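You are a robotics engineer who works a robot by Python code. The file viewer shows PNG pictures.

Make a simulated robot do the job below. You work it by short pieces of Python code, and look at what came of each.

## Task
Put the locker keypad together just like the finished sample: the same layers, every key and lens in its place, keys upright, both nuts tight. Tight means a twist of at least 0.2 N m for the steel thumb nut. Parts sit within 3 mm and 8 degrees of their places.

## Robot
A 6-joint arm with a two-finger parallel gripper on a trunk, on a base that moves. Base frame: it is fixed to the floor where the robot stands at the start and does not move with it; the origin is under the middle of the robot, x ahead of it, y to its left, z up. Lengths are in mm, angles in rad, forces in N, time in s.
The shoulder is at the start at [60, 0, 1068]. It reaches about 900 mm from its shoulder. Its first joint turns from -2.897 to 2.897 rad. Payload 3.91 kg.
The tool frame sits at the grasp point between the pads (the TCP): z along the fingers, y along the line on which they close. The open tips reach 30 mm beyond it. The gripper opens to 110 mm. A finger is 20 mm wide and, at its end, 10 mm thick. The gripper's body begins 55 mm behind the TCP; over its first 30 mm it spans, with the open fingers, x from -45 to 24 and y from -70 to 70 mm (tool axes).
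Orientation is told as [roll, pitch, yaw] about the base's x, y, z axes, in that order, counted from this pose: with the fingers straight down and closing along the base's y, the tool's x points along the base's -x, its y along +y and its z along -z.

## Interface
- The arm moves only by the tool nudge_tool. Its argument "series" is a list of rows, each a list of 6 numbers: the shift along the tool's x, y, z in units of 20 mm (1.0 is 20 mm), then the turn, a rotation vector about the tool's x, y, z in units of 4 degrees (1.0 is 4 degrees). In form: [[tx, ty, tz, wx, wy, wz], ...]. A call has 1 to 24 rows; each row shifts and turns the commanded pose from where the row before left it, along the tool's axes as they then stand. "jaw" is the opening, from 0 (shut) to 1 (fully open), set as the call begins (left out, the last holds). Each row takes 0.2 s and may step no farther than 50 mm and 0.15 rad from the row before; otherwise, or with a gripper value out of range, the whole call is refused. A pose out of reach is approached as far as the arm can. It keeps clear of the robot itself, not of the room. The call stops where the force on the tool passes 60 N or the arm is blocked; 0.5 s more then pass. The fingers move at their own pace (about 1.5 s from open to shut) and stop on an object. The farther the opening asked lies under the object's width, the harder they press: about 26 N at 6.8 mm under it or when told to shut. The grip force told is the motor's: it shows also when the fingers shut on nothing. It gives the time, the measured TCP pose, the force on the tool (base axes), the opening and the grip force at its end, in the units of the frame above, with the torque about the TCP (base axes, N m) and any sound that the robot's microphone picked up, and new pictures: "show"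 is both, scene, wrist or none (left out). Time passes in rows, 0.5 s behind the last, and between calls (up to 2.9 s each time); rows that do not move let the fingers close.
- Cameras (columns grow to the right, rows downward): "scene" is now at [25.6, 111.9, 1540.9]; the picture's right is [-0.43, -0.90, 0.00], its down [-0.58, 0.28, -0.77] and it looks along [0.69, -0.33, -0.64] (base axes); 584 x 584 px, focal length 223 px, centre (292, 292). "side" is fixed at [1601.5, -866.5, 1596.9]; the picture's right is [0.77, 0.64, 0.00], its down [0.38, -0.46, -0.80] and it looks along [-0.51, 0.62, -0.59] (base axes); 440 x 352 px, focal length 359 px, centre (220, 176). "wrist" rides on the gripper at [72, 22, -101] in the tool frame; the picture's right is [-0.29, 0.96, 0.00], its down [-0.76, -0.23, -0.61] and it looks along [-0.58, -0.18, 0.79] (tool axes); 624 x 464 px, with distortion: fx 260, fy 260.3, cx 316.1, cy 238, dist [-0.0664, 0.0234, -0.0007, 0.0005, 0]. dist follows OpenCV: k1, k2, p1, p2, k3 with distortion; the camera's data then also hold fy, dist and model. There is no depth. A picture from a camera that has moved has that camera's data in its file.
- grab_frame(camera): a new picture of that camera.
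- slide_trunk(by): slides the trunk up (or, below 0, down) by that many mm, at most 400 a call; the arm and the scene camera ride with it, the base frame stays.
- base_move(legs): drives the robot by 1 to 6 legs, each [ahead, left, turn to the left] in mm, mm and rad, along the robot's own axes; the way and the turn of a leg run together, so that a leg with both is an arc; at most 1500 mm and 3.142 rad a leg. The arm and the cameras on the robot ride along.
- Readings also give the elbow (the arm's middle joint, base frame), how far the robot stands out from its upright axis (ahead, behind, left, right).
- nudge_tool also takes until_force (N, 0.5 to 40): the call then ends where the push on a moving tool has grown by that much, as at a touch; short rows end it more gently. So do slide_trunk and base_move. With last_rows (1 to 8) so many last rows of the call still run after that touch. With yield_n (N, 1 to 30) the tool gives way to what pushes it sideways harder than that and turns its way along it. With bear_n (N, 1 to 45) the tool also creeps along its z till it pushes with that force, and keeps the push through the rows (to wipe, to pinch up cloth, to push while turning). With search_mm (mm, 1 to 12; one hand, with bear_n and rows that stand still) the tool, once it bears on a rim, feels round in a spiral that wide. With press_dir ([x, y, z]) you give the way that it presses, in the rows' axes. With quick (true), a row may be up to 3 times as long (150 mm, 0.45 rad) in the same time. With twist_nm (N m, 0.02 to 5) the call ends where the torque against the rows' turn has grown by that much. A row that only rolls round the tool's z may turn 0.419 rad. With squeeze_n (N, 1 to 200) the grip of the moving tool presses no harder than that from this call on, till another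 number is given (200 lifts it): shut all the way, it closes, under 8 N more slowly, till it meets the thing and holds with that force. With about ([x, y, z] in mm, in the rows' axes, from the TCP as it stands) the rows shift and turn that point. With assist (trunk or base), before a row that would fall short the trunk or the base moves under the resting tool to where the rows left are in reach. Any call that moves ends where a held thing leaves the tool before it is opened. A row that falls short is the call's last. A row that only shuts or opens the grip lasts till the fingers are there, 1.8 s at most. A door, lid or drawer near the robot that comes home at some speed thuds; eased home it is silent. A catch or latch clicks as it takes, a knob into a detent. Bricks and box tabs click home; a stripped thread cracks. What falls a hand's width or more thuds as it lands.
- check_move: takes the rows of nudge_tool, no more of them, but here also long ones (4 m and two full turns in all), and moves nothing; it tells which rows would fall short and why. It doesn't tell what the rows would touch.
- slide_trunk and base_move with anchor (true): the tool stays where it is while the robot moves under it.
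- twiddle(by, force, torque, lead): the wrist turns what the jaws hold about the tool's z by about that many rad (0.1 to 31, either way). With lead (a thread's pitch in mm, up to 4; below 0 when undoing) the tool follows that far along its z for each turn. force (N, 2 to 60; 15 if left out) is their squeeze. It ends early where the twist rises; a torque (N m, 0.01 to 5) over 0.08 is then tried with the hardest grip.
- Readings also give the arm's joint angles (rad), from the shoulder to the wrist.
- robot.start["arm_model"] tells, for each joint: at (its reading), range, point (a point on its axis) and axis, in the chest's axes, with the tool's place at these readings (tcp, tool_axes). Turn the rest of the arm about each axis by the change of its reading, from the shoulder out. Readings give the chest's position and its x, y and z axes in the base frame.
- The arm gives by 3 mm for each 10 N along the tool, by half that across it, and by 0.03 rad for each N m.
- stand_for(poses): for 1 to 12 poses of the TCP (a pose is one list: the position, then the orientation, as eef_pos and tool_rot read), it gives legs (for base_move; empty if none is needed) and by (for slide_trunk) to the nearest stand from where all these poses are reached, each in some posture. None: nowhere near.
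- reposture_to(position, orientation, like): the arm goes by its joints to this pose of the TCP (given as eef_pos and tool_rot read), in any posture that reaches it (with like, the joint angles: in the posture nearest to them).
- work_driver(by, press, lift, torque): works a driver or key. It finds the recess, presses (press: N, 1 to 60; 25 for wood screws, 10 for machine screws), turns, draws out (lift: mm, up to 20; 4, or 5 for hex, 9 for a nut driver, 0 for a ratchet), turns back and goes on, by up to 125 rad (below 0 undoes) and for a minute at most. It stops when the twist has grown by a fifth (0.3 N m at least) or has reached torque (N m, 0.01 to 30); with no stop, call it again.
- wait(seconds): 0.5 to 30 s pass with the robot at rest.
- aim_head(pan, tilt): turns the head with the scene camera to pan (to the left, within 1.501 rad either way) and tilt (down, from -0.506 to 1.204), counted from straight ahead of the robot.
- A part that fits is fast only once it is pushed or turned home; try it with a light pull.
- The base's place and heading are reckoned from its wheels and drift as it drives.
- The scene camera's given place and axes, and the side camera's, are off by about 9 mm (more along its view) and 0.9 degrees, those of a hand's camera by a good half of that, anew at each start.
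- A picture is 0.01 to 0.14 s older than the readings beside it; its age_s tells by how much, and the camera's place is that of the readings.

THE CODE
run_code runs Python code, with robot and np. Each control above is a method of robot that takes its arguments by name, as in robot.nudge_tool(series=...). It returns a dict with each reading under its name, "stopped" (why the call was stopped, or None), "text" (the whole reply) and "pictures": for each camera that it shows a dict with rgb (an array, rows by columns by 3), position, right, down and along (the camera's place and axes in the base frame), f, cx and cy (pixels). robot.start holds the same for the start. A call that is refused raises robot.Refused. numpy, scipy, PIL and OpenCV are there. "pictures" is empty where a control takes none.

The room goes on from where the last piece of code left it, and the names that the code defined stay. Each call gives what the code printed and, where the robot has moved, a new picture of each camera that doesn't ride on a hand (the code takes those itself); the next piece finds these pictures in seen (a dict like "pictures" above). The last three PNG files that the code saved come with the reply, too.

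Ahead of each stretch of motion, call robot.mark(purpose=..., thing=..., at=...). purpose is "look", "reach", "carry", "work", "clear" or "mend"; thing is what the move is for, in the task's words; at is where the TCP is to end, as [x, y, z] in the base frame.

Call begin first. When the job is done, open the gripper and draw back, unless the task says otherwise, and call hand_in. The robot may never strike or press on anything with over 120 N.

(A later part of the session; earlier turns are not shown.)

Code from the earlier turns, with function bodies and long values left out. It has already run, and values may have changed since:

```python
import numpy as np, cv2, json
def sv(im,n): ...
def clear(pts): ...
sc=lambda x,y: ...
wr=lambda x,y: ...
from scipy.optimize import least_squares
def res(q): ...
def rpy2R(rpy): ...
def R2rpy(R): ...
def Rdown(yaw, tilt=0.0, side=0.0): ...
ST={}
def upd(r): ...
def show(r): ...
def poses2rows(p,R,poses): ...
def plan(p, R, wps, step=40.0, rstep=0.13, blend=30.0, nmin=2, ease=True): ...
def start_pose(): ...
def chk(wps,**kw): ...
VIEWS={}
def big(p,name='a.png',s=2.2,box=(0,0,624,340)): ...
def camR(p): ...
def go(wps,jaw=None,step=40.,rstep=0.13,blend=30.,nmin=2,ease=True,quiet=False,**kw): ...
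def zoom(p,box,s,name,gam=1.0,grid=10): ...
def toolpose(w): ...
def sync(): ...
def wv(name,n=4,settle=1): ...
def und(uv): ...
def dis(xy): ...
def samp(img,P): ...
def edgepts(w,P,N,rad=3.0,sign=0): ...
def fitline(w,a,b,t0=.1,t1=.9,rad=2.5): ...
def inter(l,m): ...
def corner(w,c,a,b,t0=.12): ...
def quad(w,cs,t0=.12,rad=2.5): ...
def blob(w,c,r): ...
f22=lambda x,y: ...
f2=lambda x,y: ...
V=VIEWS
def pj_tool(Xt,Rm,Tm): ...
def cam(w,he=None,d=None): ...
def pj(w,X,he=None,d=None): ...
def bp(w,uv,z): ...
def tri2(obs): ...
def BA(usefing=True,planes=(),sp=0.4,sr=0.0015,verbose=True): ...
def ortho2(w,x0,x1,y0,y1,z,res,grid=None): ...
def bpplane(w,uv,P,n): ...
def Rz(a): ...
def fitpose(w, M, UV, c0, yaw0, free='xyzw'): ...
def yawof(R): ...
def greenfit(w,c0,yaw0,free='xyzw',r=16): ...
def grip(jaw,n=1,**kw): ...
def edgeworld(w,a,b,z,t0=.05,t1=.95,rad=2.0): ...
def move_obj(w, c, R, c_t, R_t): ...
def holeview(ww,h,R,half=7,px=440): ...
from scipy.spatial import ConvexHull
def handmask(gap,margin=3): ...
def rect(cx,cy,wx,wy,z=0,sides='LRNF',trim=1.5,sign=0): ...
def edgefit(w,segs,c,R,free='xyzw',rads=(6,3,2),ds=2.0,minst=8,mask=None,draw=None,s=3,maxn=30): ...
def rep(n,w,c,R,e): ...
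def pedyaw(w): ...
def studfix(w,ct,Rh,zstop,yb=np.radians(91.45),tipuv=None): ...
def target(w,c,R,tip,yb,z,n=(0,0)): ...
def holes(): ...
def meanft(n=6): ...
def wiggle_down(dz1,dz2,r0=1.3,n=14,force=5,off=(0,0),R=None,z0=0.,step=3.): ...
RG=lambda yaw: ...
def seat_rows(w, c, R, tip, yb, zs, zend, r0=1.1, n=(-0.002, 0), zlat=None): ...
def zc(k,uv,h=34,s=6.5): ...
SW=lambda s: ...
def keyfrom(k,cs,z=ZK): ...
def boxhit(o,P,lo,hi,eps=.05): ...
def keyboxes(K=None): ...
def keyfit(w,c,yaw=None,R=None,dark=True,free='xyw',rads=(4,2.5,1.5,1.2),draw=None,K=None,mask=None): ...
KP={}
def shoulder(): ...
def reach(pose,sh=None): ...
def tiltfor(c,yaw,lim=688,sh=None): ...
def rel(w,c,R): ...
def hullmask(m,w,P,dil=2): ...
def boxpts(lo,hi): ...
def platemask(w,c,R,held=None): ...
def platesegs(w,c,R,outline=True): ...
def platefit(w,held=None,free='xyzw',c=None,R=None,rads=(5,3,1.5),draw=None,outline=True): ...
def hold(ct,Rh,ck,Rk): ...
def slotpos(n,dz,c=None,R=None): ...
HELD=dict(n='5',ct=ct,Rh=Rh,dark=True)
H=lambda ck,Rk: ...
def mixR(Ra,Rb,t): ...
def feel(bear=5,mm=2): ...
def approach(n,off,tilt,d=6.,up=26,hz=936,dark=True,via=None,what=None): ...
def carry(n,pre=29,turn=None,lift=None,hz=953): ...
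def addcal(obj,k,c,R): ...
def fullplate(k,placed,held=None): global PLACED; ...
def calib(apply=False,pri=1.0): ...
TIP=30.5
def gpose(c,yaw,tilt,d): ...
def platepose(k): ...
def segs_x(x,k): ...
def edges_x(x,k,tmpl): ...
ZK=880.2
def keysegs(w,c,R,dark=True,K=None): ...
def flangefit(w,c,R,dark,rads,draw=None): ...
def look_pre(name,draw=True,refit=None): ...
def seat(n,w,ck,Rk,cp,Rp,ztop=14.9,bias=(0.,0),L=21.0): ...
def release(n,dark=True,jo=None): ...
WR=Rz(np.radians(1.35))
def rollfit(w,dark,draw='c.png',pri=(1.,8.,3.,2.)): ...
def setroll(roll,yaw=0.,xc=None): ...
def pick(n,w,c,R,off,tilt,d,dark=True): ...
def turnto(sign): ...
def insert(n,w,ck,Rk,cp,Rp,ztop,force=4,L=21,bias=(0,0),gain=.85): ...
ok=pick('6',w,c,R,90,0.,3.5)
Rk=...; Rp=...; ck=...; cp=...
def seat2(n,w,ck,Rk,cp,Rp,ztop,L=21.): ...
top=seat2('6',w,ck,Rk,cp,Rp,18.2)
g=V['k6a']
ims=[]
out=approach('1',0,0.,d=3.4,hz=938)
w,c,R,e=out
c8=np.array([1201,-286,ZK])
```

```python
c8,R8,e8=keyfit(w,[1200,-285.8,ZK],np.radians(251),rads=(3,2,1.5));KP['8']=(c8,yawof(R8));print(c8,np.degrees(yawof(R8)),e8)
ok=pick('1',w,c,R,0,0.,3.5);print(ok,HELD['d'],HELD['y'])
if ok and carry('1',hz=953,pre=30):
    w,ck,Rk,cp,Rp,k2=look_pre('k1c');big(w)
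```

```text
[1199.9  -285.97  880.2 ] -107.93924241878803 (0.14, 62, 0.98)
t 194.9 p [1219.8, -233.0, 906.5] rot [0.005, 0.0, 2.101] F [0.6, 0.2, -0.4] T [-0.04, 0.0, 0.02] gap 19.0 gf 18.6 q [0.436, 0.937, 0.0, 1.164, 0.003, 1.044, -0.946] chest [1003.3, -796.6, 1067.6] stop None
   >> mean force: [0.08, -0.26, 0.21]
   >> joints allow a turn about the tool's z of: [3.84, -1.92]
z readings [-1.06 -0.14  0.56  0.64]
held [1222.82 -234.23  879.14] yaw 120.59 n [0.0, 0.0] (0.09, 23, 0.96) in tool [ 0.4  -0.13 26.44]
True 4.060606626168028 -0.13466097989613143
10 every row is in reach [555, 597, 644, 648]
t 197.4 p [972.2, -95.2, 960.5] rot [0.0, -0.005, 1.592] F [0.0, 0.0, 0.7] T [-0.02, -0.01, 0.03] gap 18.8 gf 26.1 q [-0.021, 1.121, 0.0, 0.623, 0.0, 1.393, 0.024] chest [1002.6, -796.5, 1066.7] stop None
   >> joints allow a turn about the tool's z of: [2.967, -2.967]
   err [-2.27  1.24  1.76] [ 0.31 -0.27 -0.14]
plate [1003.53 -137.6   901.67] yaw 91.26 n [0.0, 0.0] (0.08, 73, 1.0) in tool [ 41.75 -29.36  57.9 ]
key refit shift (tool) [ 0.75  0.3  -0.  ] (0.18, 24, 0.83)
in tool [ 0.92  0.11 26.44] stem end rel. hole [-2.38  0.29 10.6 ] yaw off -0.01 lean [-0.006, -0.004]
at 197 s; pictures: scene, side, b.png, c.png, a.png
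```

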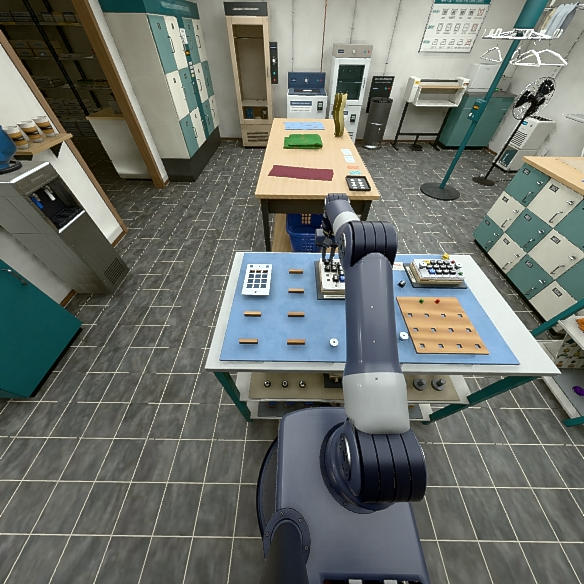

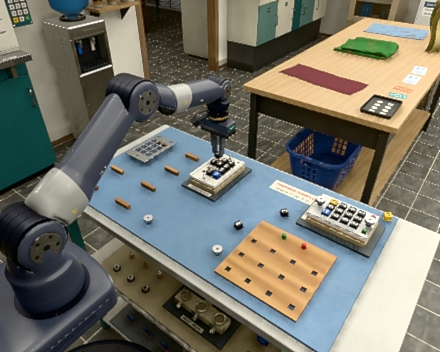

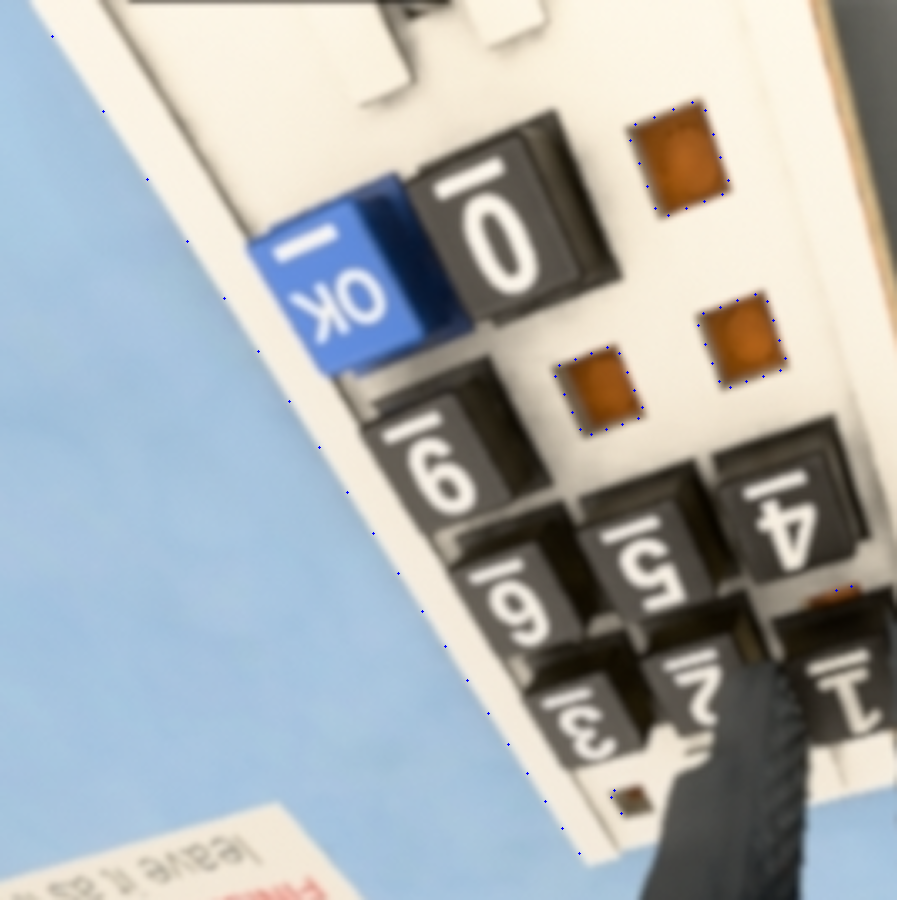

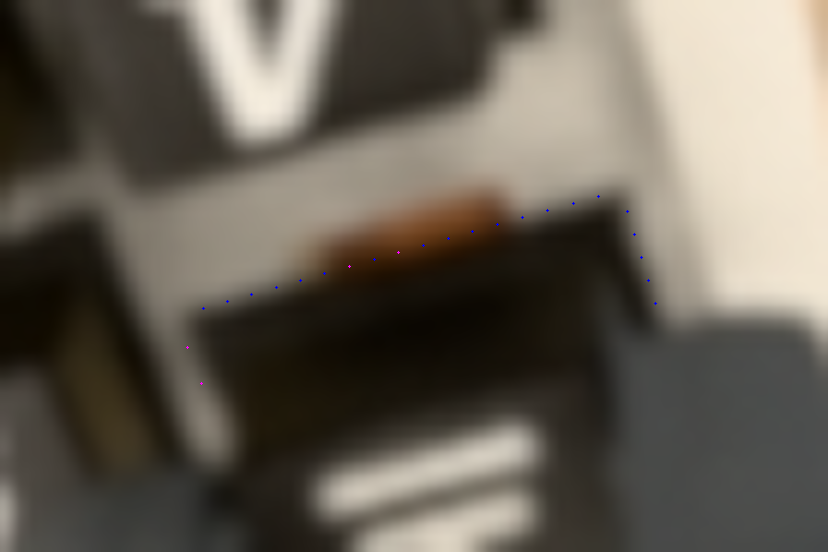

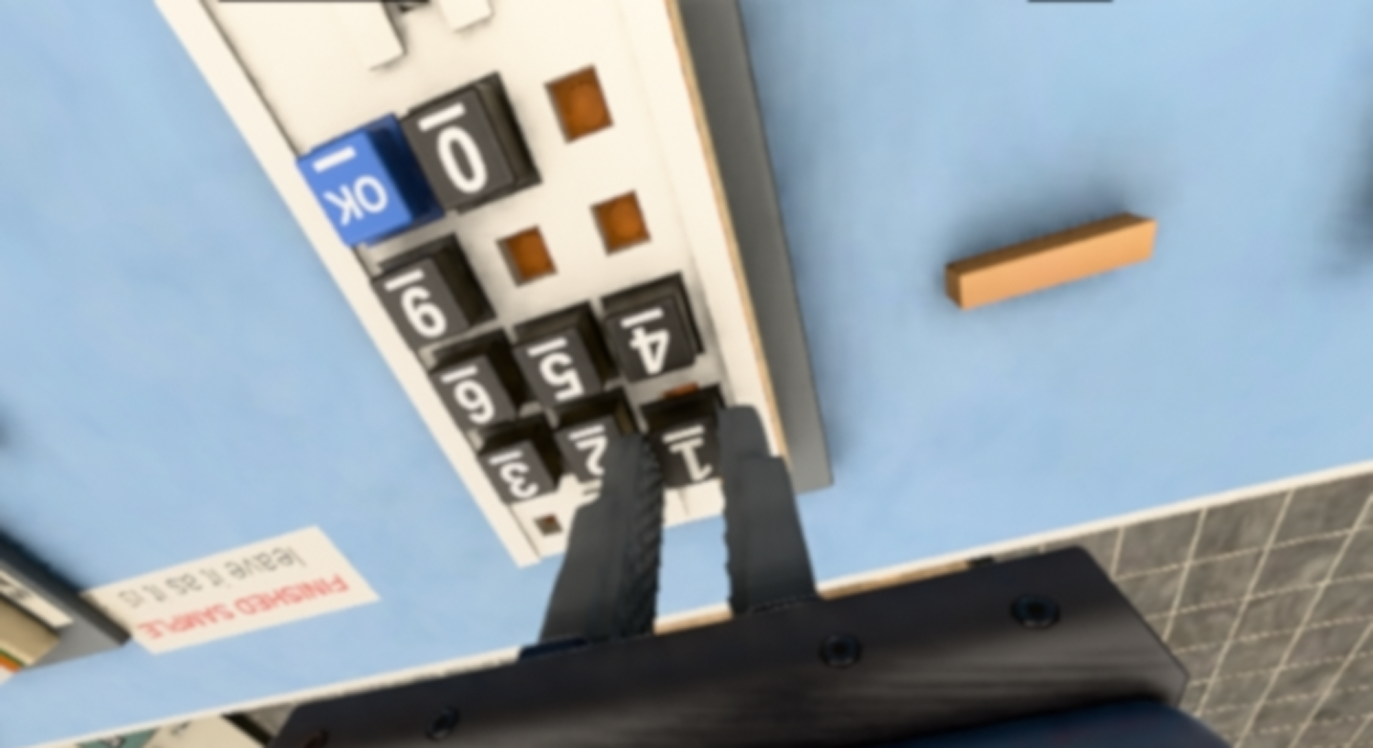

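```python
import inspect
top=seat2('1',w,ck,Rk,cp,Rp,18.6)
if top<19.8:
    w=release('1',jo=26/110)
```

```text
t 198.6 p [974.4, -94.2, 948.3] rot [0.007, 0.005, 1.592] F [-0.3, -0.2, 1.8] T [0.0, -0.03, 0.02] gap 18.8 gf 25.8 q [-0.016, 1.143, 0.0, 0.618, 0.009, 1.384, 0.016] chest [1002.6, -796.6, 1066.7] stop None
   >> joints allow a turn about the tool's z of: [2.967, -2.967]
plate [1002.23 -137.48  902.3 ] yaw 91.12 n [0.0, 0.0] (0.12, 68, 1.0) in tool [ 41.8  -27.26  46.09]
in tool [ 0.92  0.11 26.44] stem end rel. hole [-0.4   0.3  -1.32] yaw off 0.16 lean [0.003, 0.004]
cap top over plate 19.7
t 199.2 p [974.7, -94.2, 948.3] rot [0.006, 0.004, 1.594] F [0.0, 0.3, 2.3] T [0.01, -0.01, -0.02] gap 25.6 gf 0.1 q [-0.016, 1.141, 0.0, 0.62, 0.007, 1.382, 0.016] chest [1002.5, -796.6, 1066.7] stop None
   >> mean force: [-0.98, 0.01, 2.29]
   >> joints allow a turn about the tool's z of: [2.967, -2.967]
plate [1002.31 -137.39  902.46] yaw 91.17 n [0.0, 0.0] (0.09, 67, 0.99) in tool [ 41.84 -26.94  45.88]
at 199 s; pictures: scene, side, c.png, a.png
```

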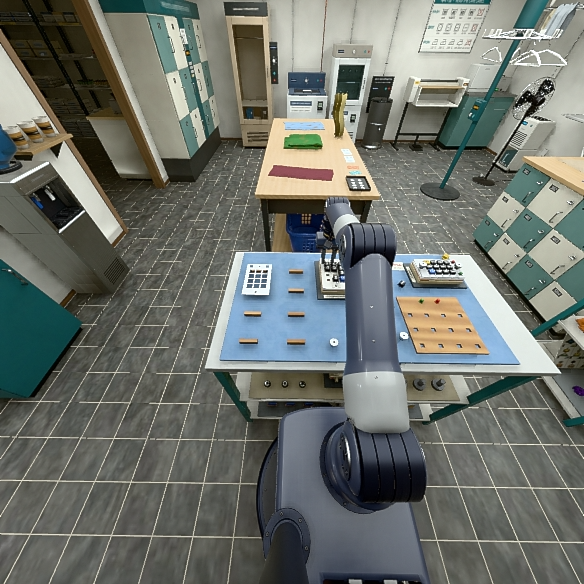

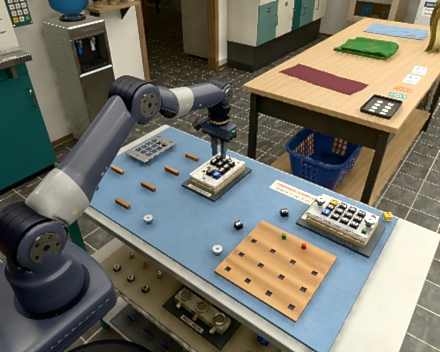

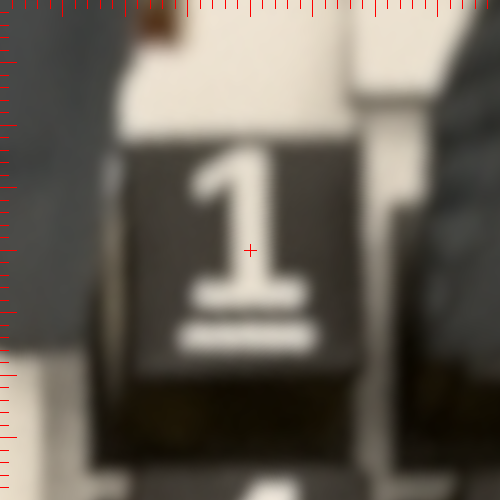

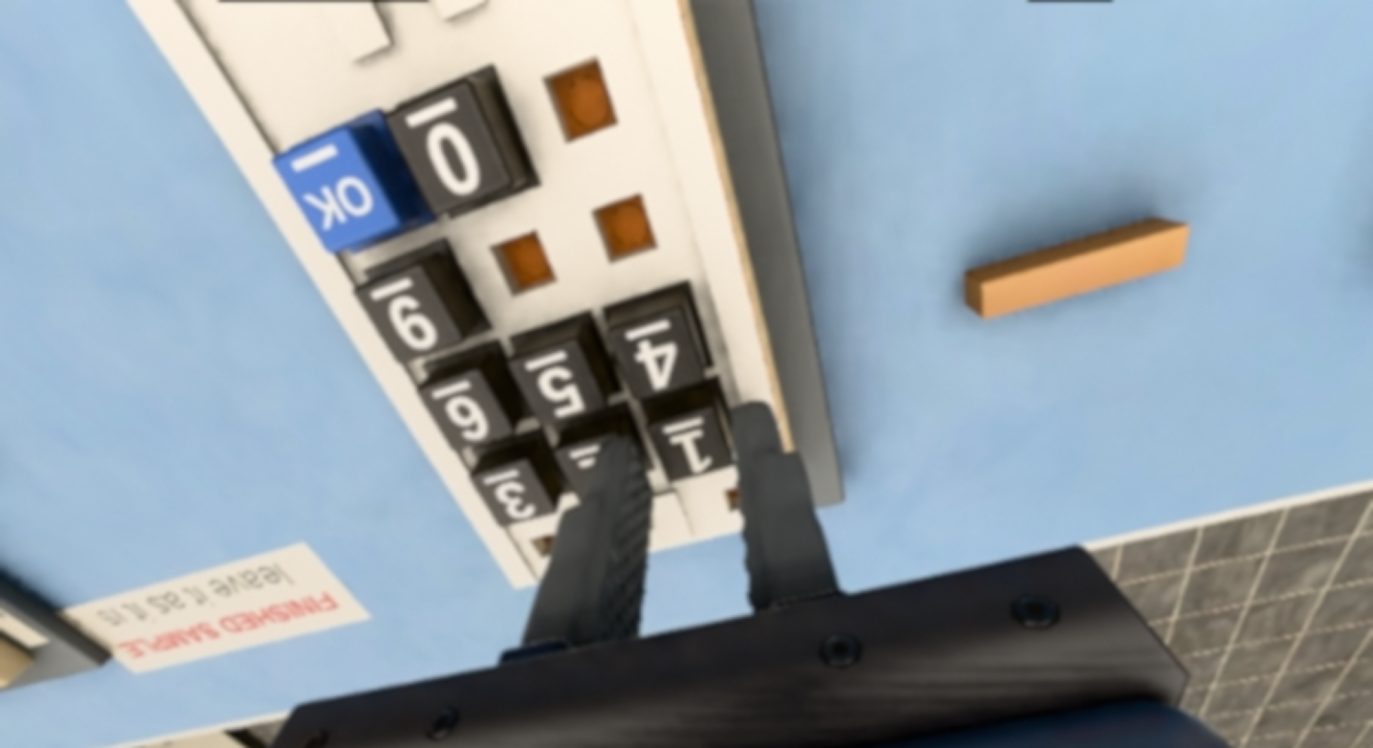

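```python
print(list(VIEWS.keys()))
LP={'red':np.array([1384.5,-240.5,878]),'green':np.array([1325,-242,878])}
tiles=[]
for k,v in VIEWS.items():
    if 'p' not in v: continue
    for n,P in LP.items():
        o,C=cam(v);z=((P-o)@C)[2]
        u=pj(v,P)
        if z>0 and 10<u[0]<614 and 10<u[1]<454 and handmask(v.get('gap',30))[int(u[1]),int(u[0])]==0 and np.linalg.norm(P-o)<330:
            print(k,n,u.round(),round(np.linalg.norm(P-o)),round(z), (o-P).round())
```

```text
['W2', 'A', 'B', 'C', 'C2', 'D', 'E', 'F', 'G', 'H', 'I', 'J', 'K', 'L', 'M', 'N', 'O', 'P', 'Q', 'Q2', 'Q3', 'R', 'S', 'T', 'U', 'V', 'Wp', 'W1', 'k5a', 'k5b', 'k5c', 'k5d', 'k5e', 'k5r', 'k2a', 'k2b', 'k2c', 'k2d', 'k2r', 'k9a', 'k9b', 'k9c', 'k9d', 'k9e', 'k9r', 'k4a', 'k4b', 'k4c', 'k4d', 'k4r', 'k0a', 'k0b', 'k0c', 'k0d', 'k0r', 'kOKa', 'kOKb', 'kOKc', 'kOKd', 'kOKe', 'kOKr', 'k3a', 'k3b', 'k3c', 'k3d', 'k3r', 'k6a', 'k6b', 'k6c', 'k6d', 'k6r', 'k1a', 'k1b', 'k1c', 'k1d', 'k1r']
A red [271.  91.] 179 153 [-47. -64. 160.]
A green [362.  28.] 172 131 [ 12. -62. 160.]
kOKa red [ 52. 246.] 303 207 [  12. -258.  159.]
kOKa green [115. 288.] 310 239 [  72. -256.  159.]
kOKb red [ 16. 262.] 286 182 [  12. -253.  133.]
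kOKb green [ 92. 307.] 294 214 [  71. -252.  133.]
k1a red [ 45. 113.] 226 144 [-144.  -72.  158.]
k1a green [151. 137.] 193 153 [-85. -70. 158.]
k1b green [130. 156.] 172 134 [-85. -69. 133.]
at 199 s; pictures: none, as the robot has not moved
```

```python
tiles=[];BOX={}
for k,n in [('A','red'),('A','green'),('k1a','red'),('k1a','green'),('k1b','green'),('kOKa','green')]:
    v=VIEWS[k];u=pj(v,LP[n]).round().astype(int);x0=max(u[0]-28,0);y0=max(u[1]-28,0)
    BOX[k,n]=(x0,y0,x0+56,y0+56)
    tiles.append(zoom(v,BOX[k,n],8,None))
sv(np.vstack([np.hstack(tiles[:3]),np.hstack(tiles[3:])]),'a.png')
big(VIEWS['A'],'b.png')
```

```text
at 199 s; pictures: a.png, b.png
```

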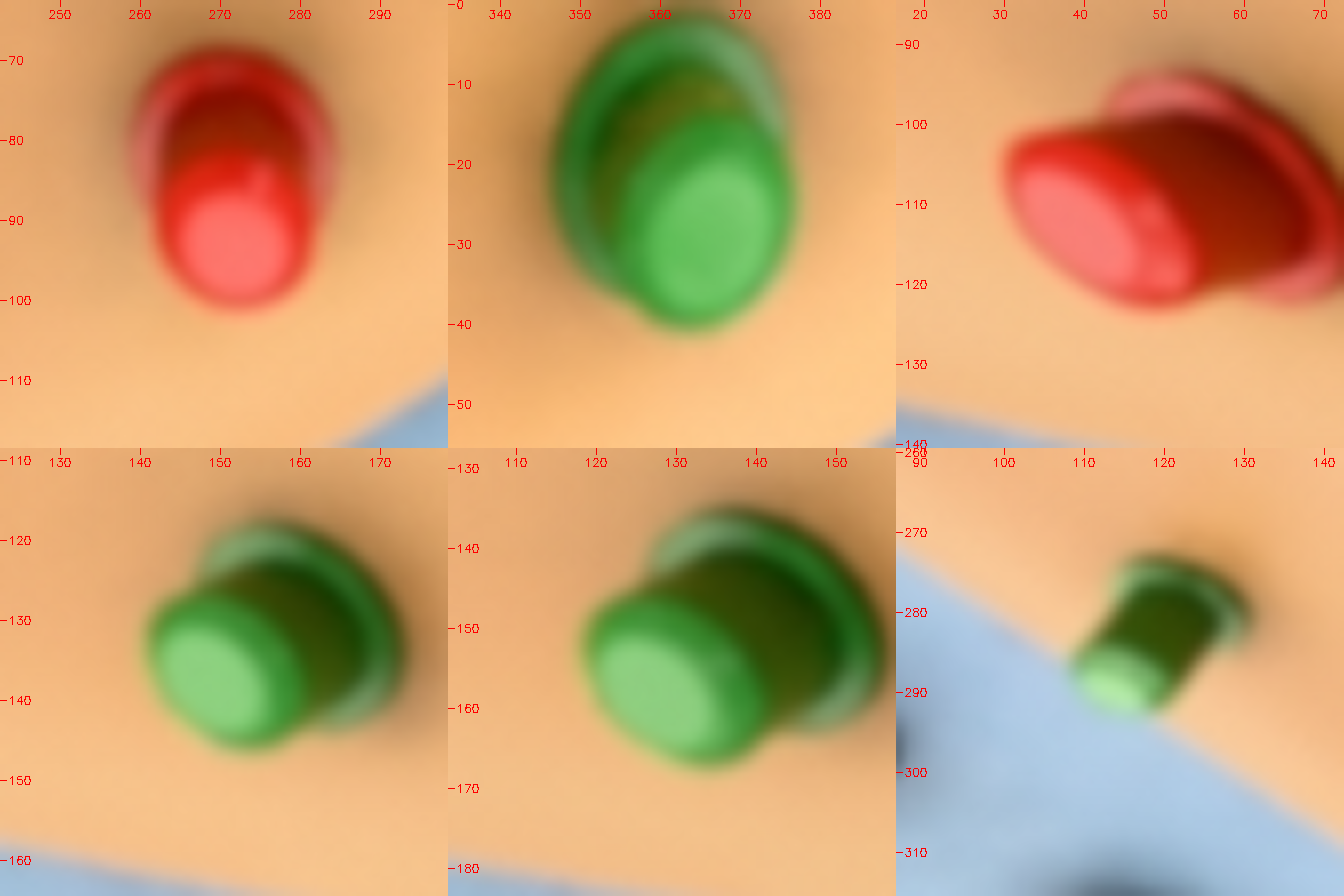

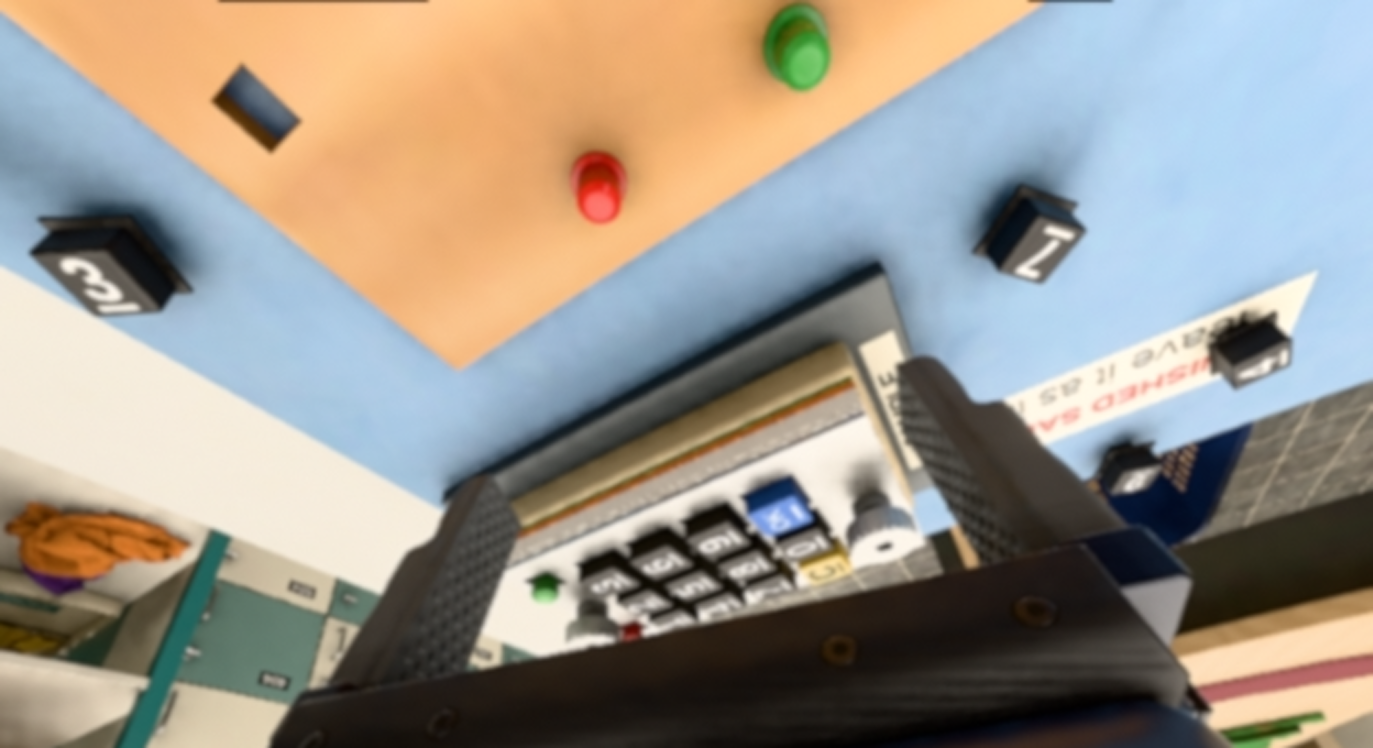

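```python
TH=np.linspace(0,2*np.pi,72,endpoint=False)
def circ(r,z): return np.c_[r*np.cos(TH),r*np.sin(TH),np.full(len(TH),z)]
def hulls(w,c,R,parts):
    out=[]
    for part in parts:
        u=pj(w,np.vstack([circ(r,z) for r,z in part])@R.T+c);out.append(u[ConvexHull(u).vertices])
    return out
def sdist(Q,poly):
    e=np.roll(poly,-1,0)-poly;n=np.c_[e[:,1],-e[:,0]];n/=np.linalg.norm(n,axis=1)[:,None]+1e-12
    return ((Q[:,None]-poly[None])*n[None]).sum(2).max(1)
def silpts(w,c,R,parts,rad,mask=None,inner=(),minst=6):
    hs=hulls(w,c,R,parts);Qs=[];I=[]
    for i,h in enumerate(hs):
        hh=np.vstack([h,h[:1]]);s=np.r_[0,np.cumsum(np.linalg.norm(np.diff(hh,axis=0),axis=1))];t=np.arange(0,s[-1],1.5)
        f=lambda t:np.c_[np.interp(t%s[-1],s,hh[:,0]),np.interp(t%s[-1],s,hh[:,1])]
        P=f(t);T=f(t+.7)-f(t-.7);T/=np.linalg.norm(T,axis=1)[:,None];N=np.c_[T[:,1],-T[:,0]]
        ok=(P[:,0]>4)&(P[:,0]<619)&(P[:,1]>4)&(P[:,1]<459)
        if i not in inner:
            for j,g in enumerate(hs):
                if j!=i and j not in inner: ok&=sdist(P,g)>1.5
        if mask is not None: ok&=mask[np.clip(P[:,1].round().astype(int),0,463),np.clip(P[:,0].round().astype(int),0,623)]==0
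        if ok.sum()==0: continue
        Q,st,_=edgepts(w,P[ok],N[ok],rad,0);k=st>minst;Qs.append(Q[k]);I+=[i]*k.sum()
    return np.vstack(Qs),np.array(I)
def silres(w,c,R,parts,Q,I):
    hs=hulls(w,c,R,parts);r=np.zeros(len(Q))
    for i,h in enumerate(hs):
        if (I==i).any(): r[I==i]=sdist(Q[I==i],h)
    return r
def lensparts(s):
    rb,rt,ch,rf,hf=s
    return [[(rt,0),(rb,-ch),(rb,-hf+1)],[(rf,-hf+1.2),(rf,-hf)],[(rt,0)]]
def drawsil(w,c,R,parts,s=8,pad=10,size=None):
    hs=hulls(w,c,R,parts);u=np.vstack(hs);m=((u.min(0)+u.max(0))/2).round().astype(int);h=size or int(np.ptp(u,axis=0).max()/2+pad)
    lo=np.clip(m-h,0,[624-2*h,464-2*h]);im=zoom(w,(lo[0],lo[1],lo[0]+2*h,lo[1]+2*h),s,None)
    for g in hs: cv2.polylines(im,[np.round((g-lo+.5)*s-.5).astype(np.int32)],True,(0,0,255),1)
    return im
obs=[('A','red'),('A','green'),('k1a','red'),('k1a','green'),('k1b','green'),('kOKa','green'),('kOKa','red'),('kOKb','green')]
tops={('A','red'):(271.6,92.7),('A','green'):(366.1,28.7),('k1a','red'):(39.6,113),('k1a','green'):(149.5,137.2),('k1b','green'):(127.5,157.5),('kOKa','green'):(114,289.3)}
for n in LP: print(n,tri2([(VIEWS[k],u) for (k,m),u in tops.items() if m==n]))
```

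```text
red (array([1383.7 , -241.34,  882.28]), [0.29, 0.29])
green (array([1324.63, -242.21,  880.3 ]), [1.14, 0.48, 0.28, 0.63])
at 199 s; pictures: none, as the robot has not moved
```

```python
C0={'red':np.array([1383.7,-241.3]),'green':np.array([1324.6,-242.2])}
x=np.r_[5.2,3.6,2,7.3,12.5,881.3,np.zeros(2*len(obs))]
def un(x,i): return np.r_[C0[obs[i][1]]+x[6+2*i:8+2*i],x[5]]
for rad in (3,2,1.5,1.2):
    D=[silpts(VIEWS[k],un(x,i),np.eye(3),lensparts(x[:5]),rad,inner=(2,)) for i,(k,n) in enumerate(obs)]
    def res(x):
        r=[silres(VIEWS[k],un(x,i),np.eye(3),lensparts(x[:5]),*D[i]) for i,(k,n) in enumerate(obs)]
        o=x[6:].reshape(-1,2)
        for n in C0:
            m=np.array([b==n for a,b in obs]);r.append(((o[m]-o[m].mean(0))*.8).ravel())
        return np.concatenate(r)
    so=least_squares(res,x,loss='cauchy',f_scale=.5);x=so.x
    print(x[:6].round(2),np.median(np.abs(so.fun)).round(2))
for i,o in enumerate(obs): print(o,un(x,i))
LS=x[:5].copy()
t=[drawsil(VIEWS[k],un(x,i),np.eye(3),lensparts(LS),6,size=28) for i,(k,n) in enumerate(obs)]
sv(np.vstack([np.hstack(t[:4]),np.hstack(t[4:])]),'a.png')
```

```text
[  5.76   4.11   2.1    7.74  15.26 880.42] 0.28
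[  5.75   4.14   2.11   8.11  14.96 880.3 ] 0.18
[  5.75   4.12   2.13   8.17  14.92 880.3 ] 0.17
[  5.75   4.1    2.15   8.16  14.95 880.32] 0.17
('A', 'red') [1384.62 -239.62  880.32]
('A', 'green') [1323.44 -241.02  880.32]
('k1a', 'red') [1385.95 -240.49  880.32]
('k1a', 'green') [1325.42 -242.05  880.32]
('k1b', 'green') [1325.26 -241.47  880.32]
('kOKa', 'green') [1324.71 -241.7   880.32]
('kOKa', 'red') [1384.94 -240.2   880.32]
('kOKb', 'green') [1324.07 -241.76  880.32]
at 199 s; pictures: a.png
```

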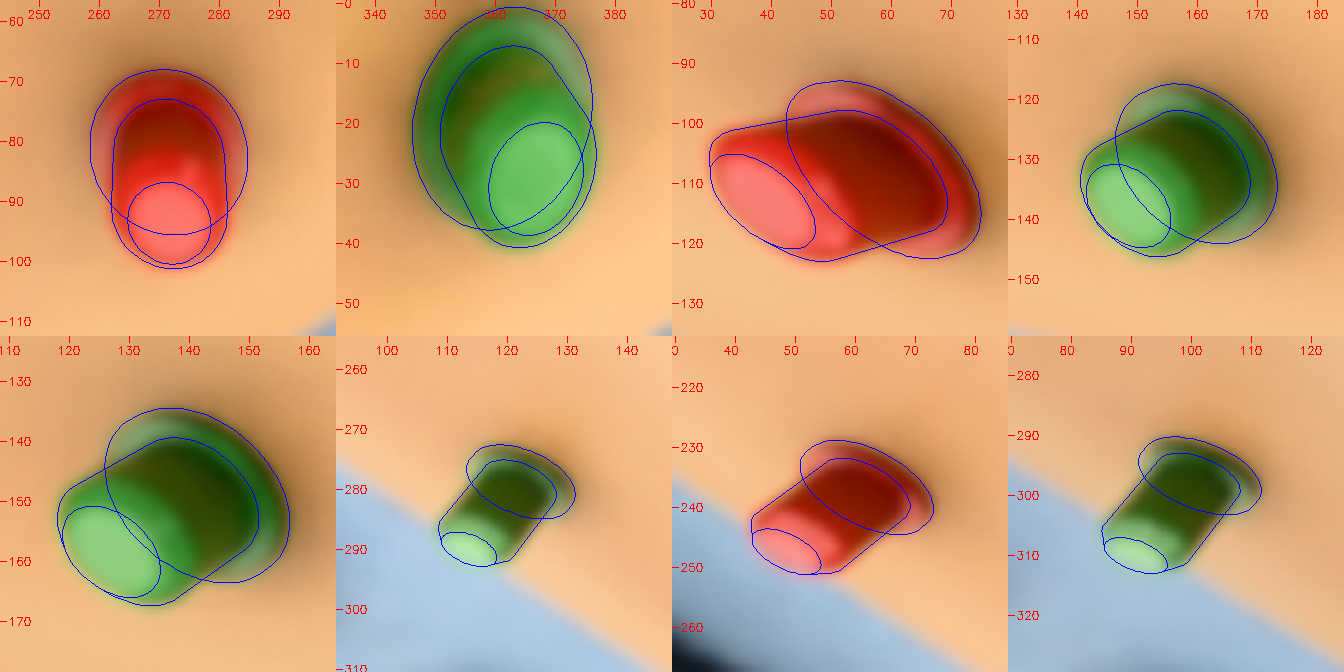

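```python
LB=[((-8.2,-8.2,-15),(8.2,8.2,-13.5)),((-5.8,-5.8,-15),(5.8,5.8,0)),((-3.6,-3.6,-21),(3.6,3.6,-15))]
def revfit(w,c,R,parts,rads=(4,2.5,1.5,1.2),inner=(2,),mask=None,free=2,draw=None):
    c=np.array(c,float);mask=handmask(w['gap'],2) if mask is None else mask
    for rad in rads:
        Q,I=silpts(w,c,R,parts,rad,mask,inner)
        so=least_squares(lambda y:silres(w,c+np.r_[y,np.zeros(3-free)],R,parts,Q,I),np.zeros(free),loss='cauchy',f_scale=.4 if rad<3 else 1.2);c=c+np.r_[so.x,np.zeros(3-free)]
    if draw: sv(drawsil(w,c,R,parts,10,pad=14),draw)
    return c,(round(float(np.median(np.abs(so.fun))),2),len(Q),round(float(np.mean(np.abs(so.fun)<.6)),2))
YB=np.radians(91.35)
KP['red']=(np.array([1385.1,-240.2,880.2]),YB);KP['green']=(np.array([1324.8,-241.7,880.2]),YB)
w=approach('red',0,0,d=8,up=28,hz=938,what='red lens')
c,e=revfit(w,KP['red'][0],np.eye(3),lensparts(LS),draw='b.png');print(c,e,w['R'].T@(c-w['p']))
```

```text
13 every row is in reach [651, 627, 631]
t 202.3 p [1385.1, -241.0, 927.4] rot [0.004, 0.004, 1.594] F [0.4, -0.6, 0.5] T [-0.01, 0.0, 0.0] gap 25.7 gf 0.1 q [0.681, 1.115, 0.0, 0.733, 0.0, 1.297, -0.679] chest [1004.7, -797.1, 1069.0] stop None
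   >> joints allow a turn about the tool's z of: [3.665, -2.269]
   err [ 0.  -0.8 -3.3] [-0.23  0.22 -0.02]
[1384.6  -239.44  880.2 ] (0.15, 69, 0.83) [-1.52  1.15 48.78]
at 202 s; pictures: scene, side, a.png, b.png
```

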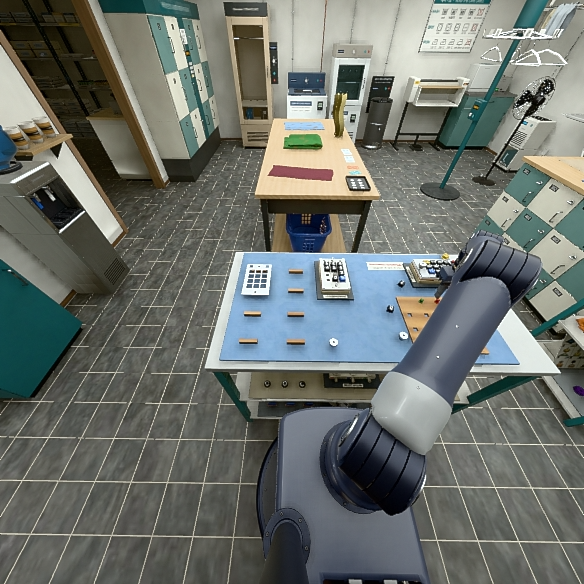

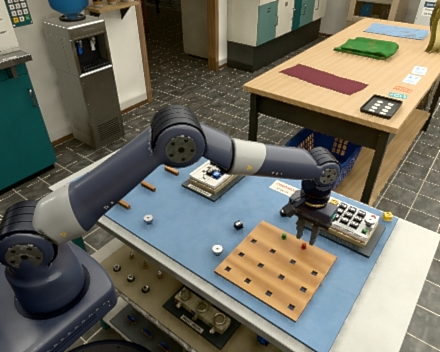

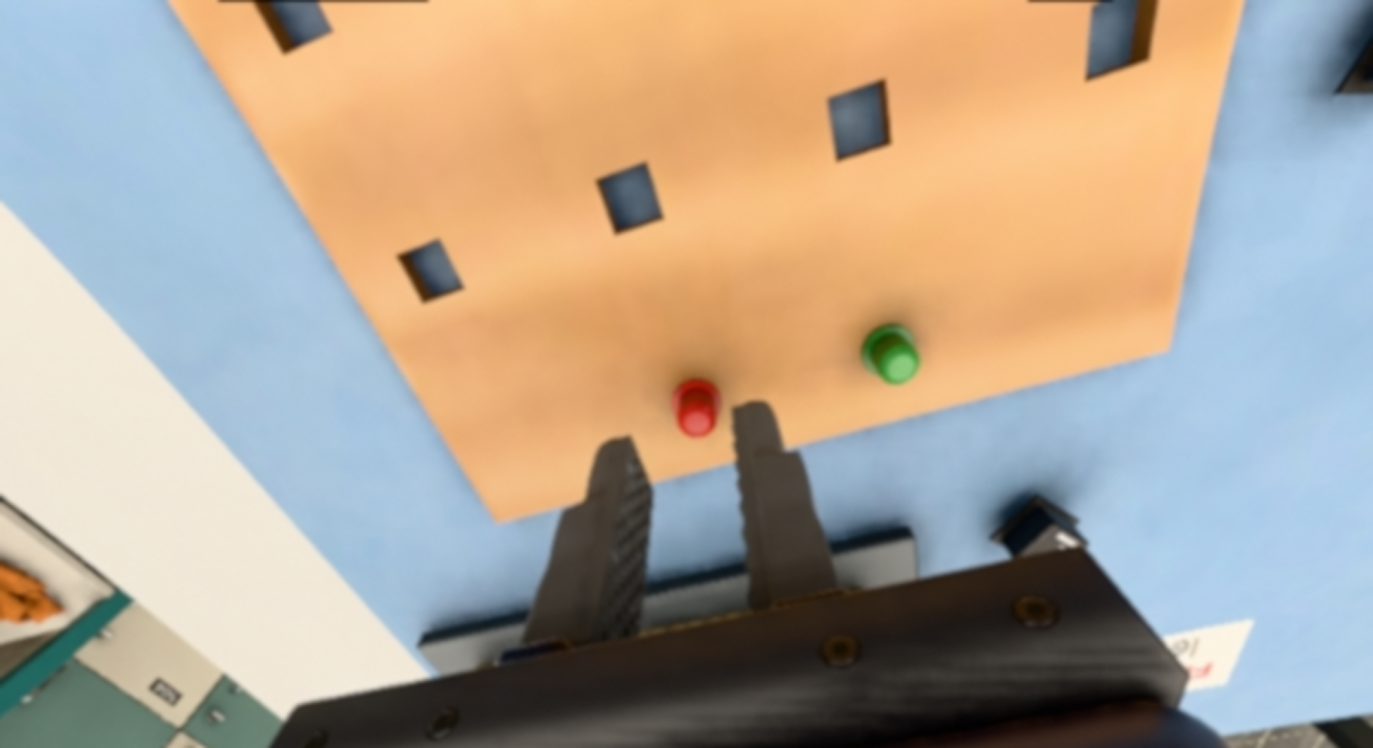

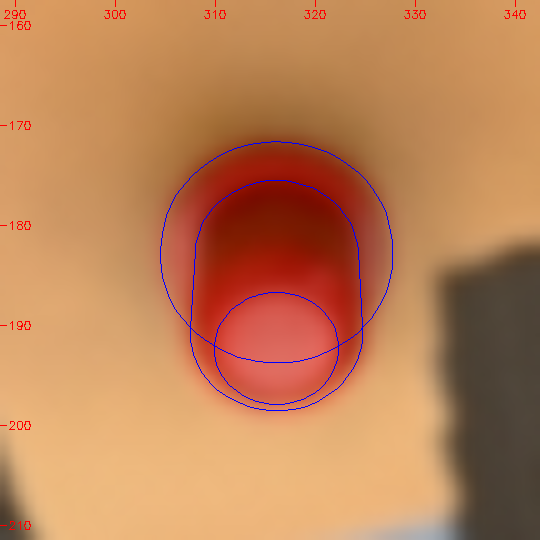

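```python
print('tray edge',edgeworld(w,(235,234),(525,160),865.3) if False else np.degrees(np.arctan2(*(bp(w,(1168/2.2,349/2.2),865.3)-bp(w,(497/2.2,520/2.2),865.3))[[1,0]]*-1)))
def picklens(n,w,c,d=8.):
    G=gpose(c,YB,0,d)
    r=go([(G[0]+[0,0,d+5],G[1]),G],step=10,blend=3,until_force=5,quiet=True)
    if r['stopped']: show(r);return None
    r=grip(5/110);w1=wv('k'+n+'b')
    zs=np.array([w1['p'][2],r['eef_pos'][2],G[0][2],G[0][2]+w['eef'][0][2]-w['p'][2]]);dz=w1['p'][2]-zs.mean();print('z readings',zs-zs.mean())
    c0=w1['p']+w1['R']@(G[1].T@(c-G[0]));c0[2]=c[2]+dz
    Rk=Rz(yawof(w1['R'])-np.pi/2-np.pi/2)
    c1,e=revfit(w1,c0,Rk,lensparts(LS),(2.5,1.5,1.2),draw='c.png');rep('held',w1,c1,Rk,e)
    ct,Rh=rel(w1,c1,Rk);y=ct[1];ct[1]=np.clip(ct[1],-.1,.25);HELD.update(n=n,ct=ct,Rh=Rh,c=c1,R=Rk,off=0,d=TIP-ct[2],y=y,boxes=LB,L=21)
    return r['finger_gap'],e
print(picklens('red',w,c))
```

```text
tray edge 1.2506948979145613
t 205.2 p [1383.4, -238.4, 901.5] rot [0.004, -0.002, 1.594] F [-0.4, 0.4, 0.0] T [0.02, -0.02, 0.0] gap 10.8 gf 22.7 q [0.679, 1.147, 0.0, 0.754, 0.005, 1.239, -0.679] chest [1004.7, -797.1, 1069.0] stop None
   >> mean force: [0.06, -0.26, 0.0]
   >> joints allow a turn about the tool's z of: [3.665, -2.269]
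z readings [ 1.11 -0.64  0.56 -1.03]
held [1383.08 -239.9   881.31] yaw 91.38 n [-0.0, 0.0] (0.07, 16, 1.0) in tool [-0.08  0.33 21.94]
(10.8, (0.07, 16, 1.0))
at 205 s; pictures: scene, side, c.png
```

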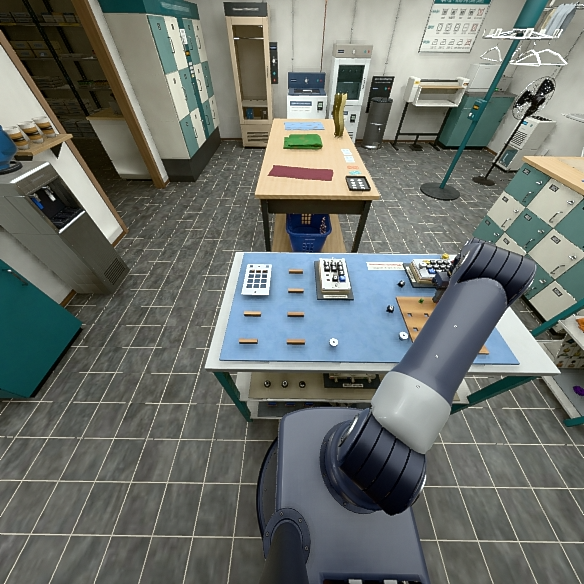

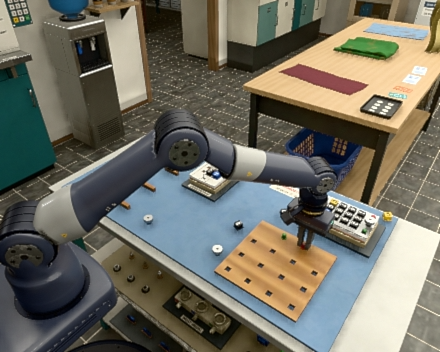

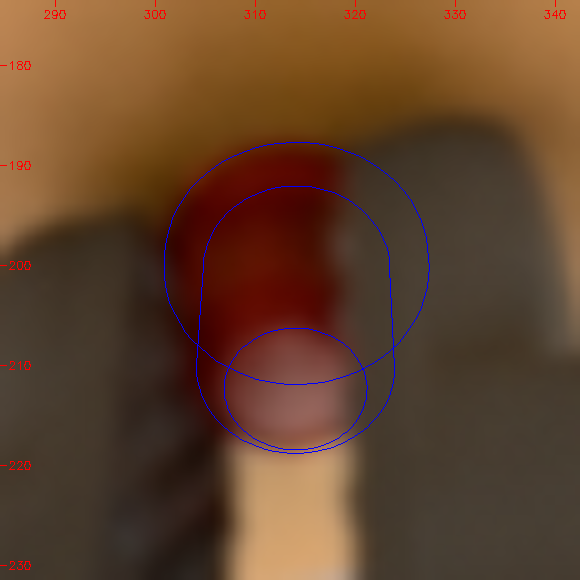

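```python
def carrylens(n,pre=29,hz=950):
    c,R=HELD['c'],HELD['R'];s=slotpos(n,0);u=s-c;u[2]=0;D=np.linalg.norm(u);u/=D
    wps=[H(c+[0,0,34],R),H(np.r_[(c+u*(D-150))[:2],hz],WR),H(np.r_[(c+u*(D-12))[:2],hz],WR),H(slotpos(n,pre),WR)]
    p,Rt=ST['p'],ST['R'];rows=poses2rows(p,Rt,plan(p,Rt,wps,blend=22));t=robot.check_move(series=rows[:24])['text'];print(len(rows),t,[round(reach(q)) for q in wps])
    if 'every row is in reach' not in t: return None
    robot.mark(purpose='carry',thing=n+' lens',at=H(slotpos(n,15),WR)[0].tolist())
    return go(wps,blend=22)
carrylens('red')
w,ck,Rk,cp,Rp,k2=look_pre('kredc')
c2,e=revfit(w,ck,Rk,lensparts(LS),(1.5,1.2),draw='c.png');print(w['R'].T@(c2-ck),e);big(w)
```

```text
14 every row is in reach [630, 630, 674, 677]
t 209.1 p [966.6, -66.1, 952.6] rot [0.002, -0.002, 1.594] F [0.9, -0.3, -0.1] T [0.01, 0.0, 0.0] gap 10.8 gf 22.2 q [-0.026, 1.264, 0.0, 0.365, 0.002, 1.51, 0.026] chest [1002.5, -796.0, 1068.6] stop None
   >> joints allow a turn about the tool's z of: [2.967, -2.967]
   err [-0.43  0.56 -0.64] [-0.04  0.   -0.02]
plate [1002.95 -136.16  901.19] yaw 91.09 n [0.0, 0.0] (0.11, 58, 1.0) in tool [ 72.08 -33.71  49.44]
in tool [-0.08  0.25 21.94] stem end rel. hole [-0.07  1.01  6.72] yaw off 0.13 lean [0.001, 0.001]
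[-0.27 -0.19 -0.  ] (0.31, 16, 0.69)
at 209 s; pictures: scene, side, b.png, c.png, a.png
```

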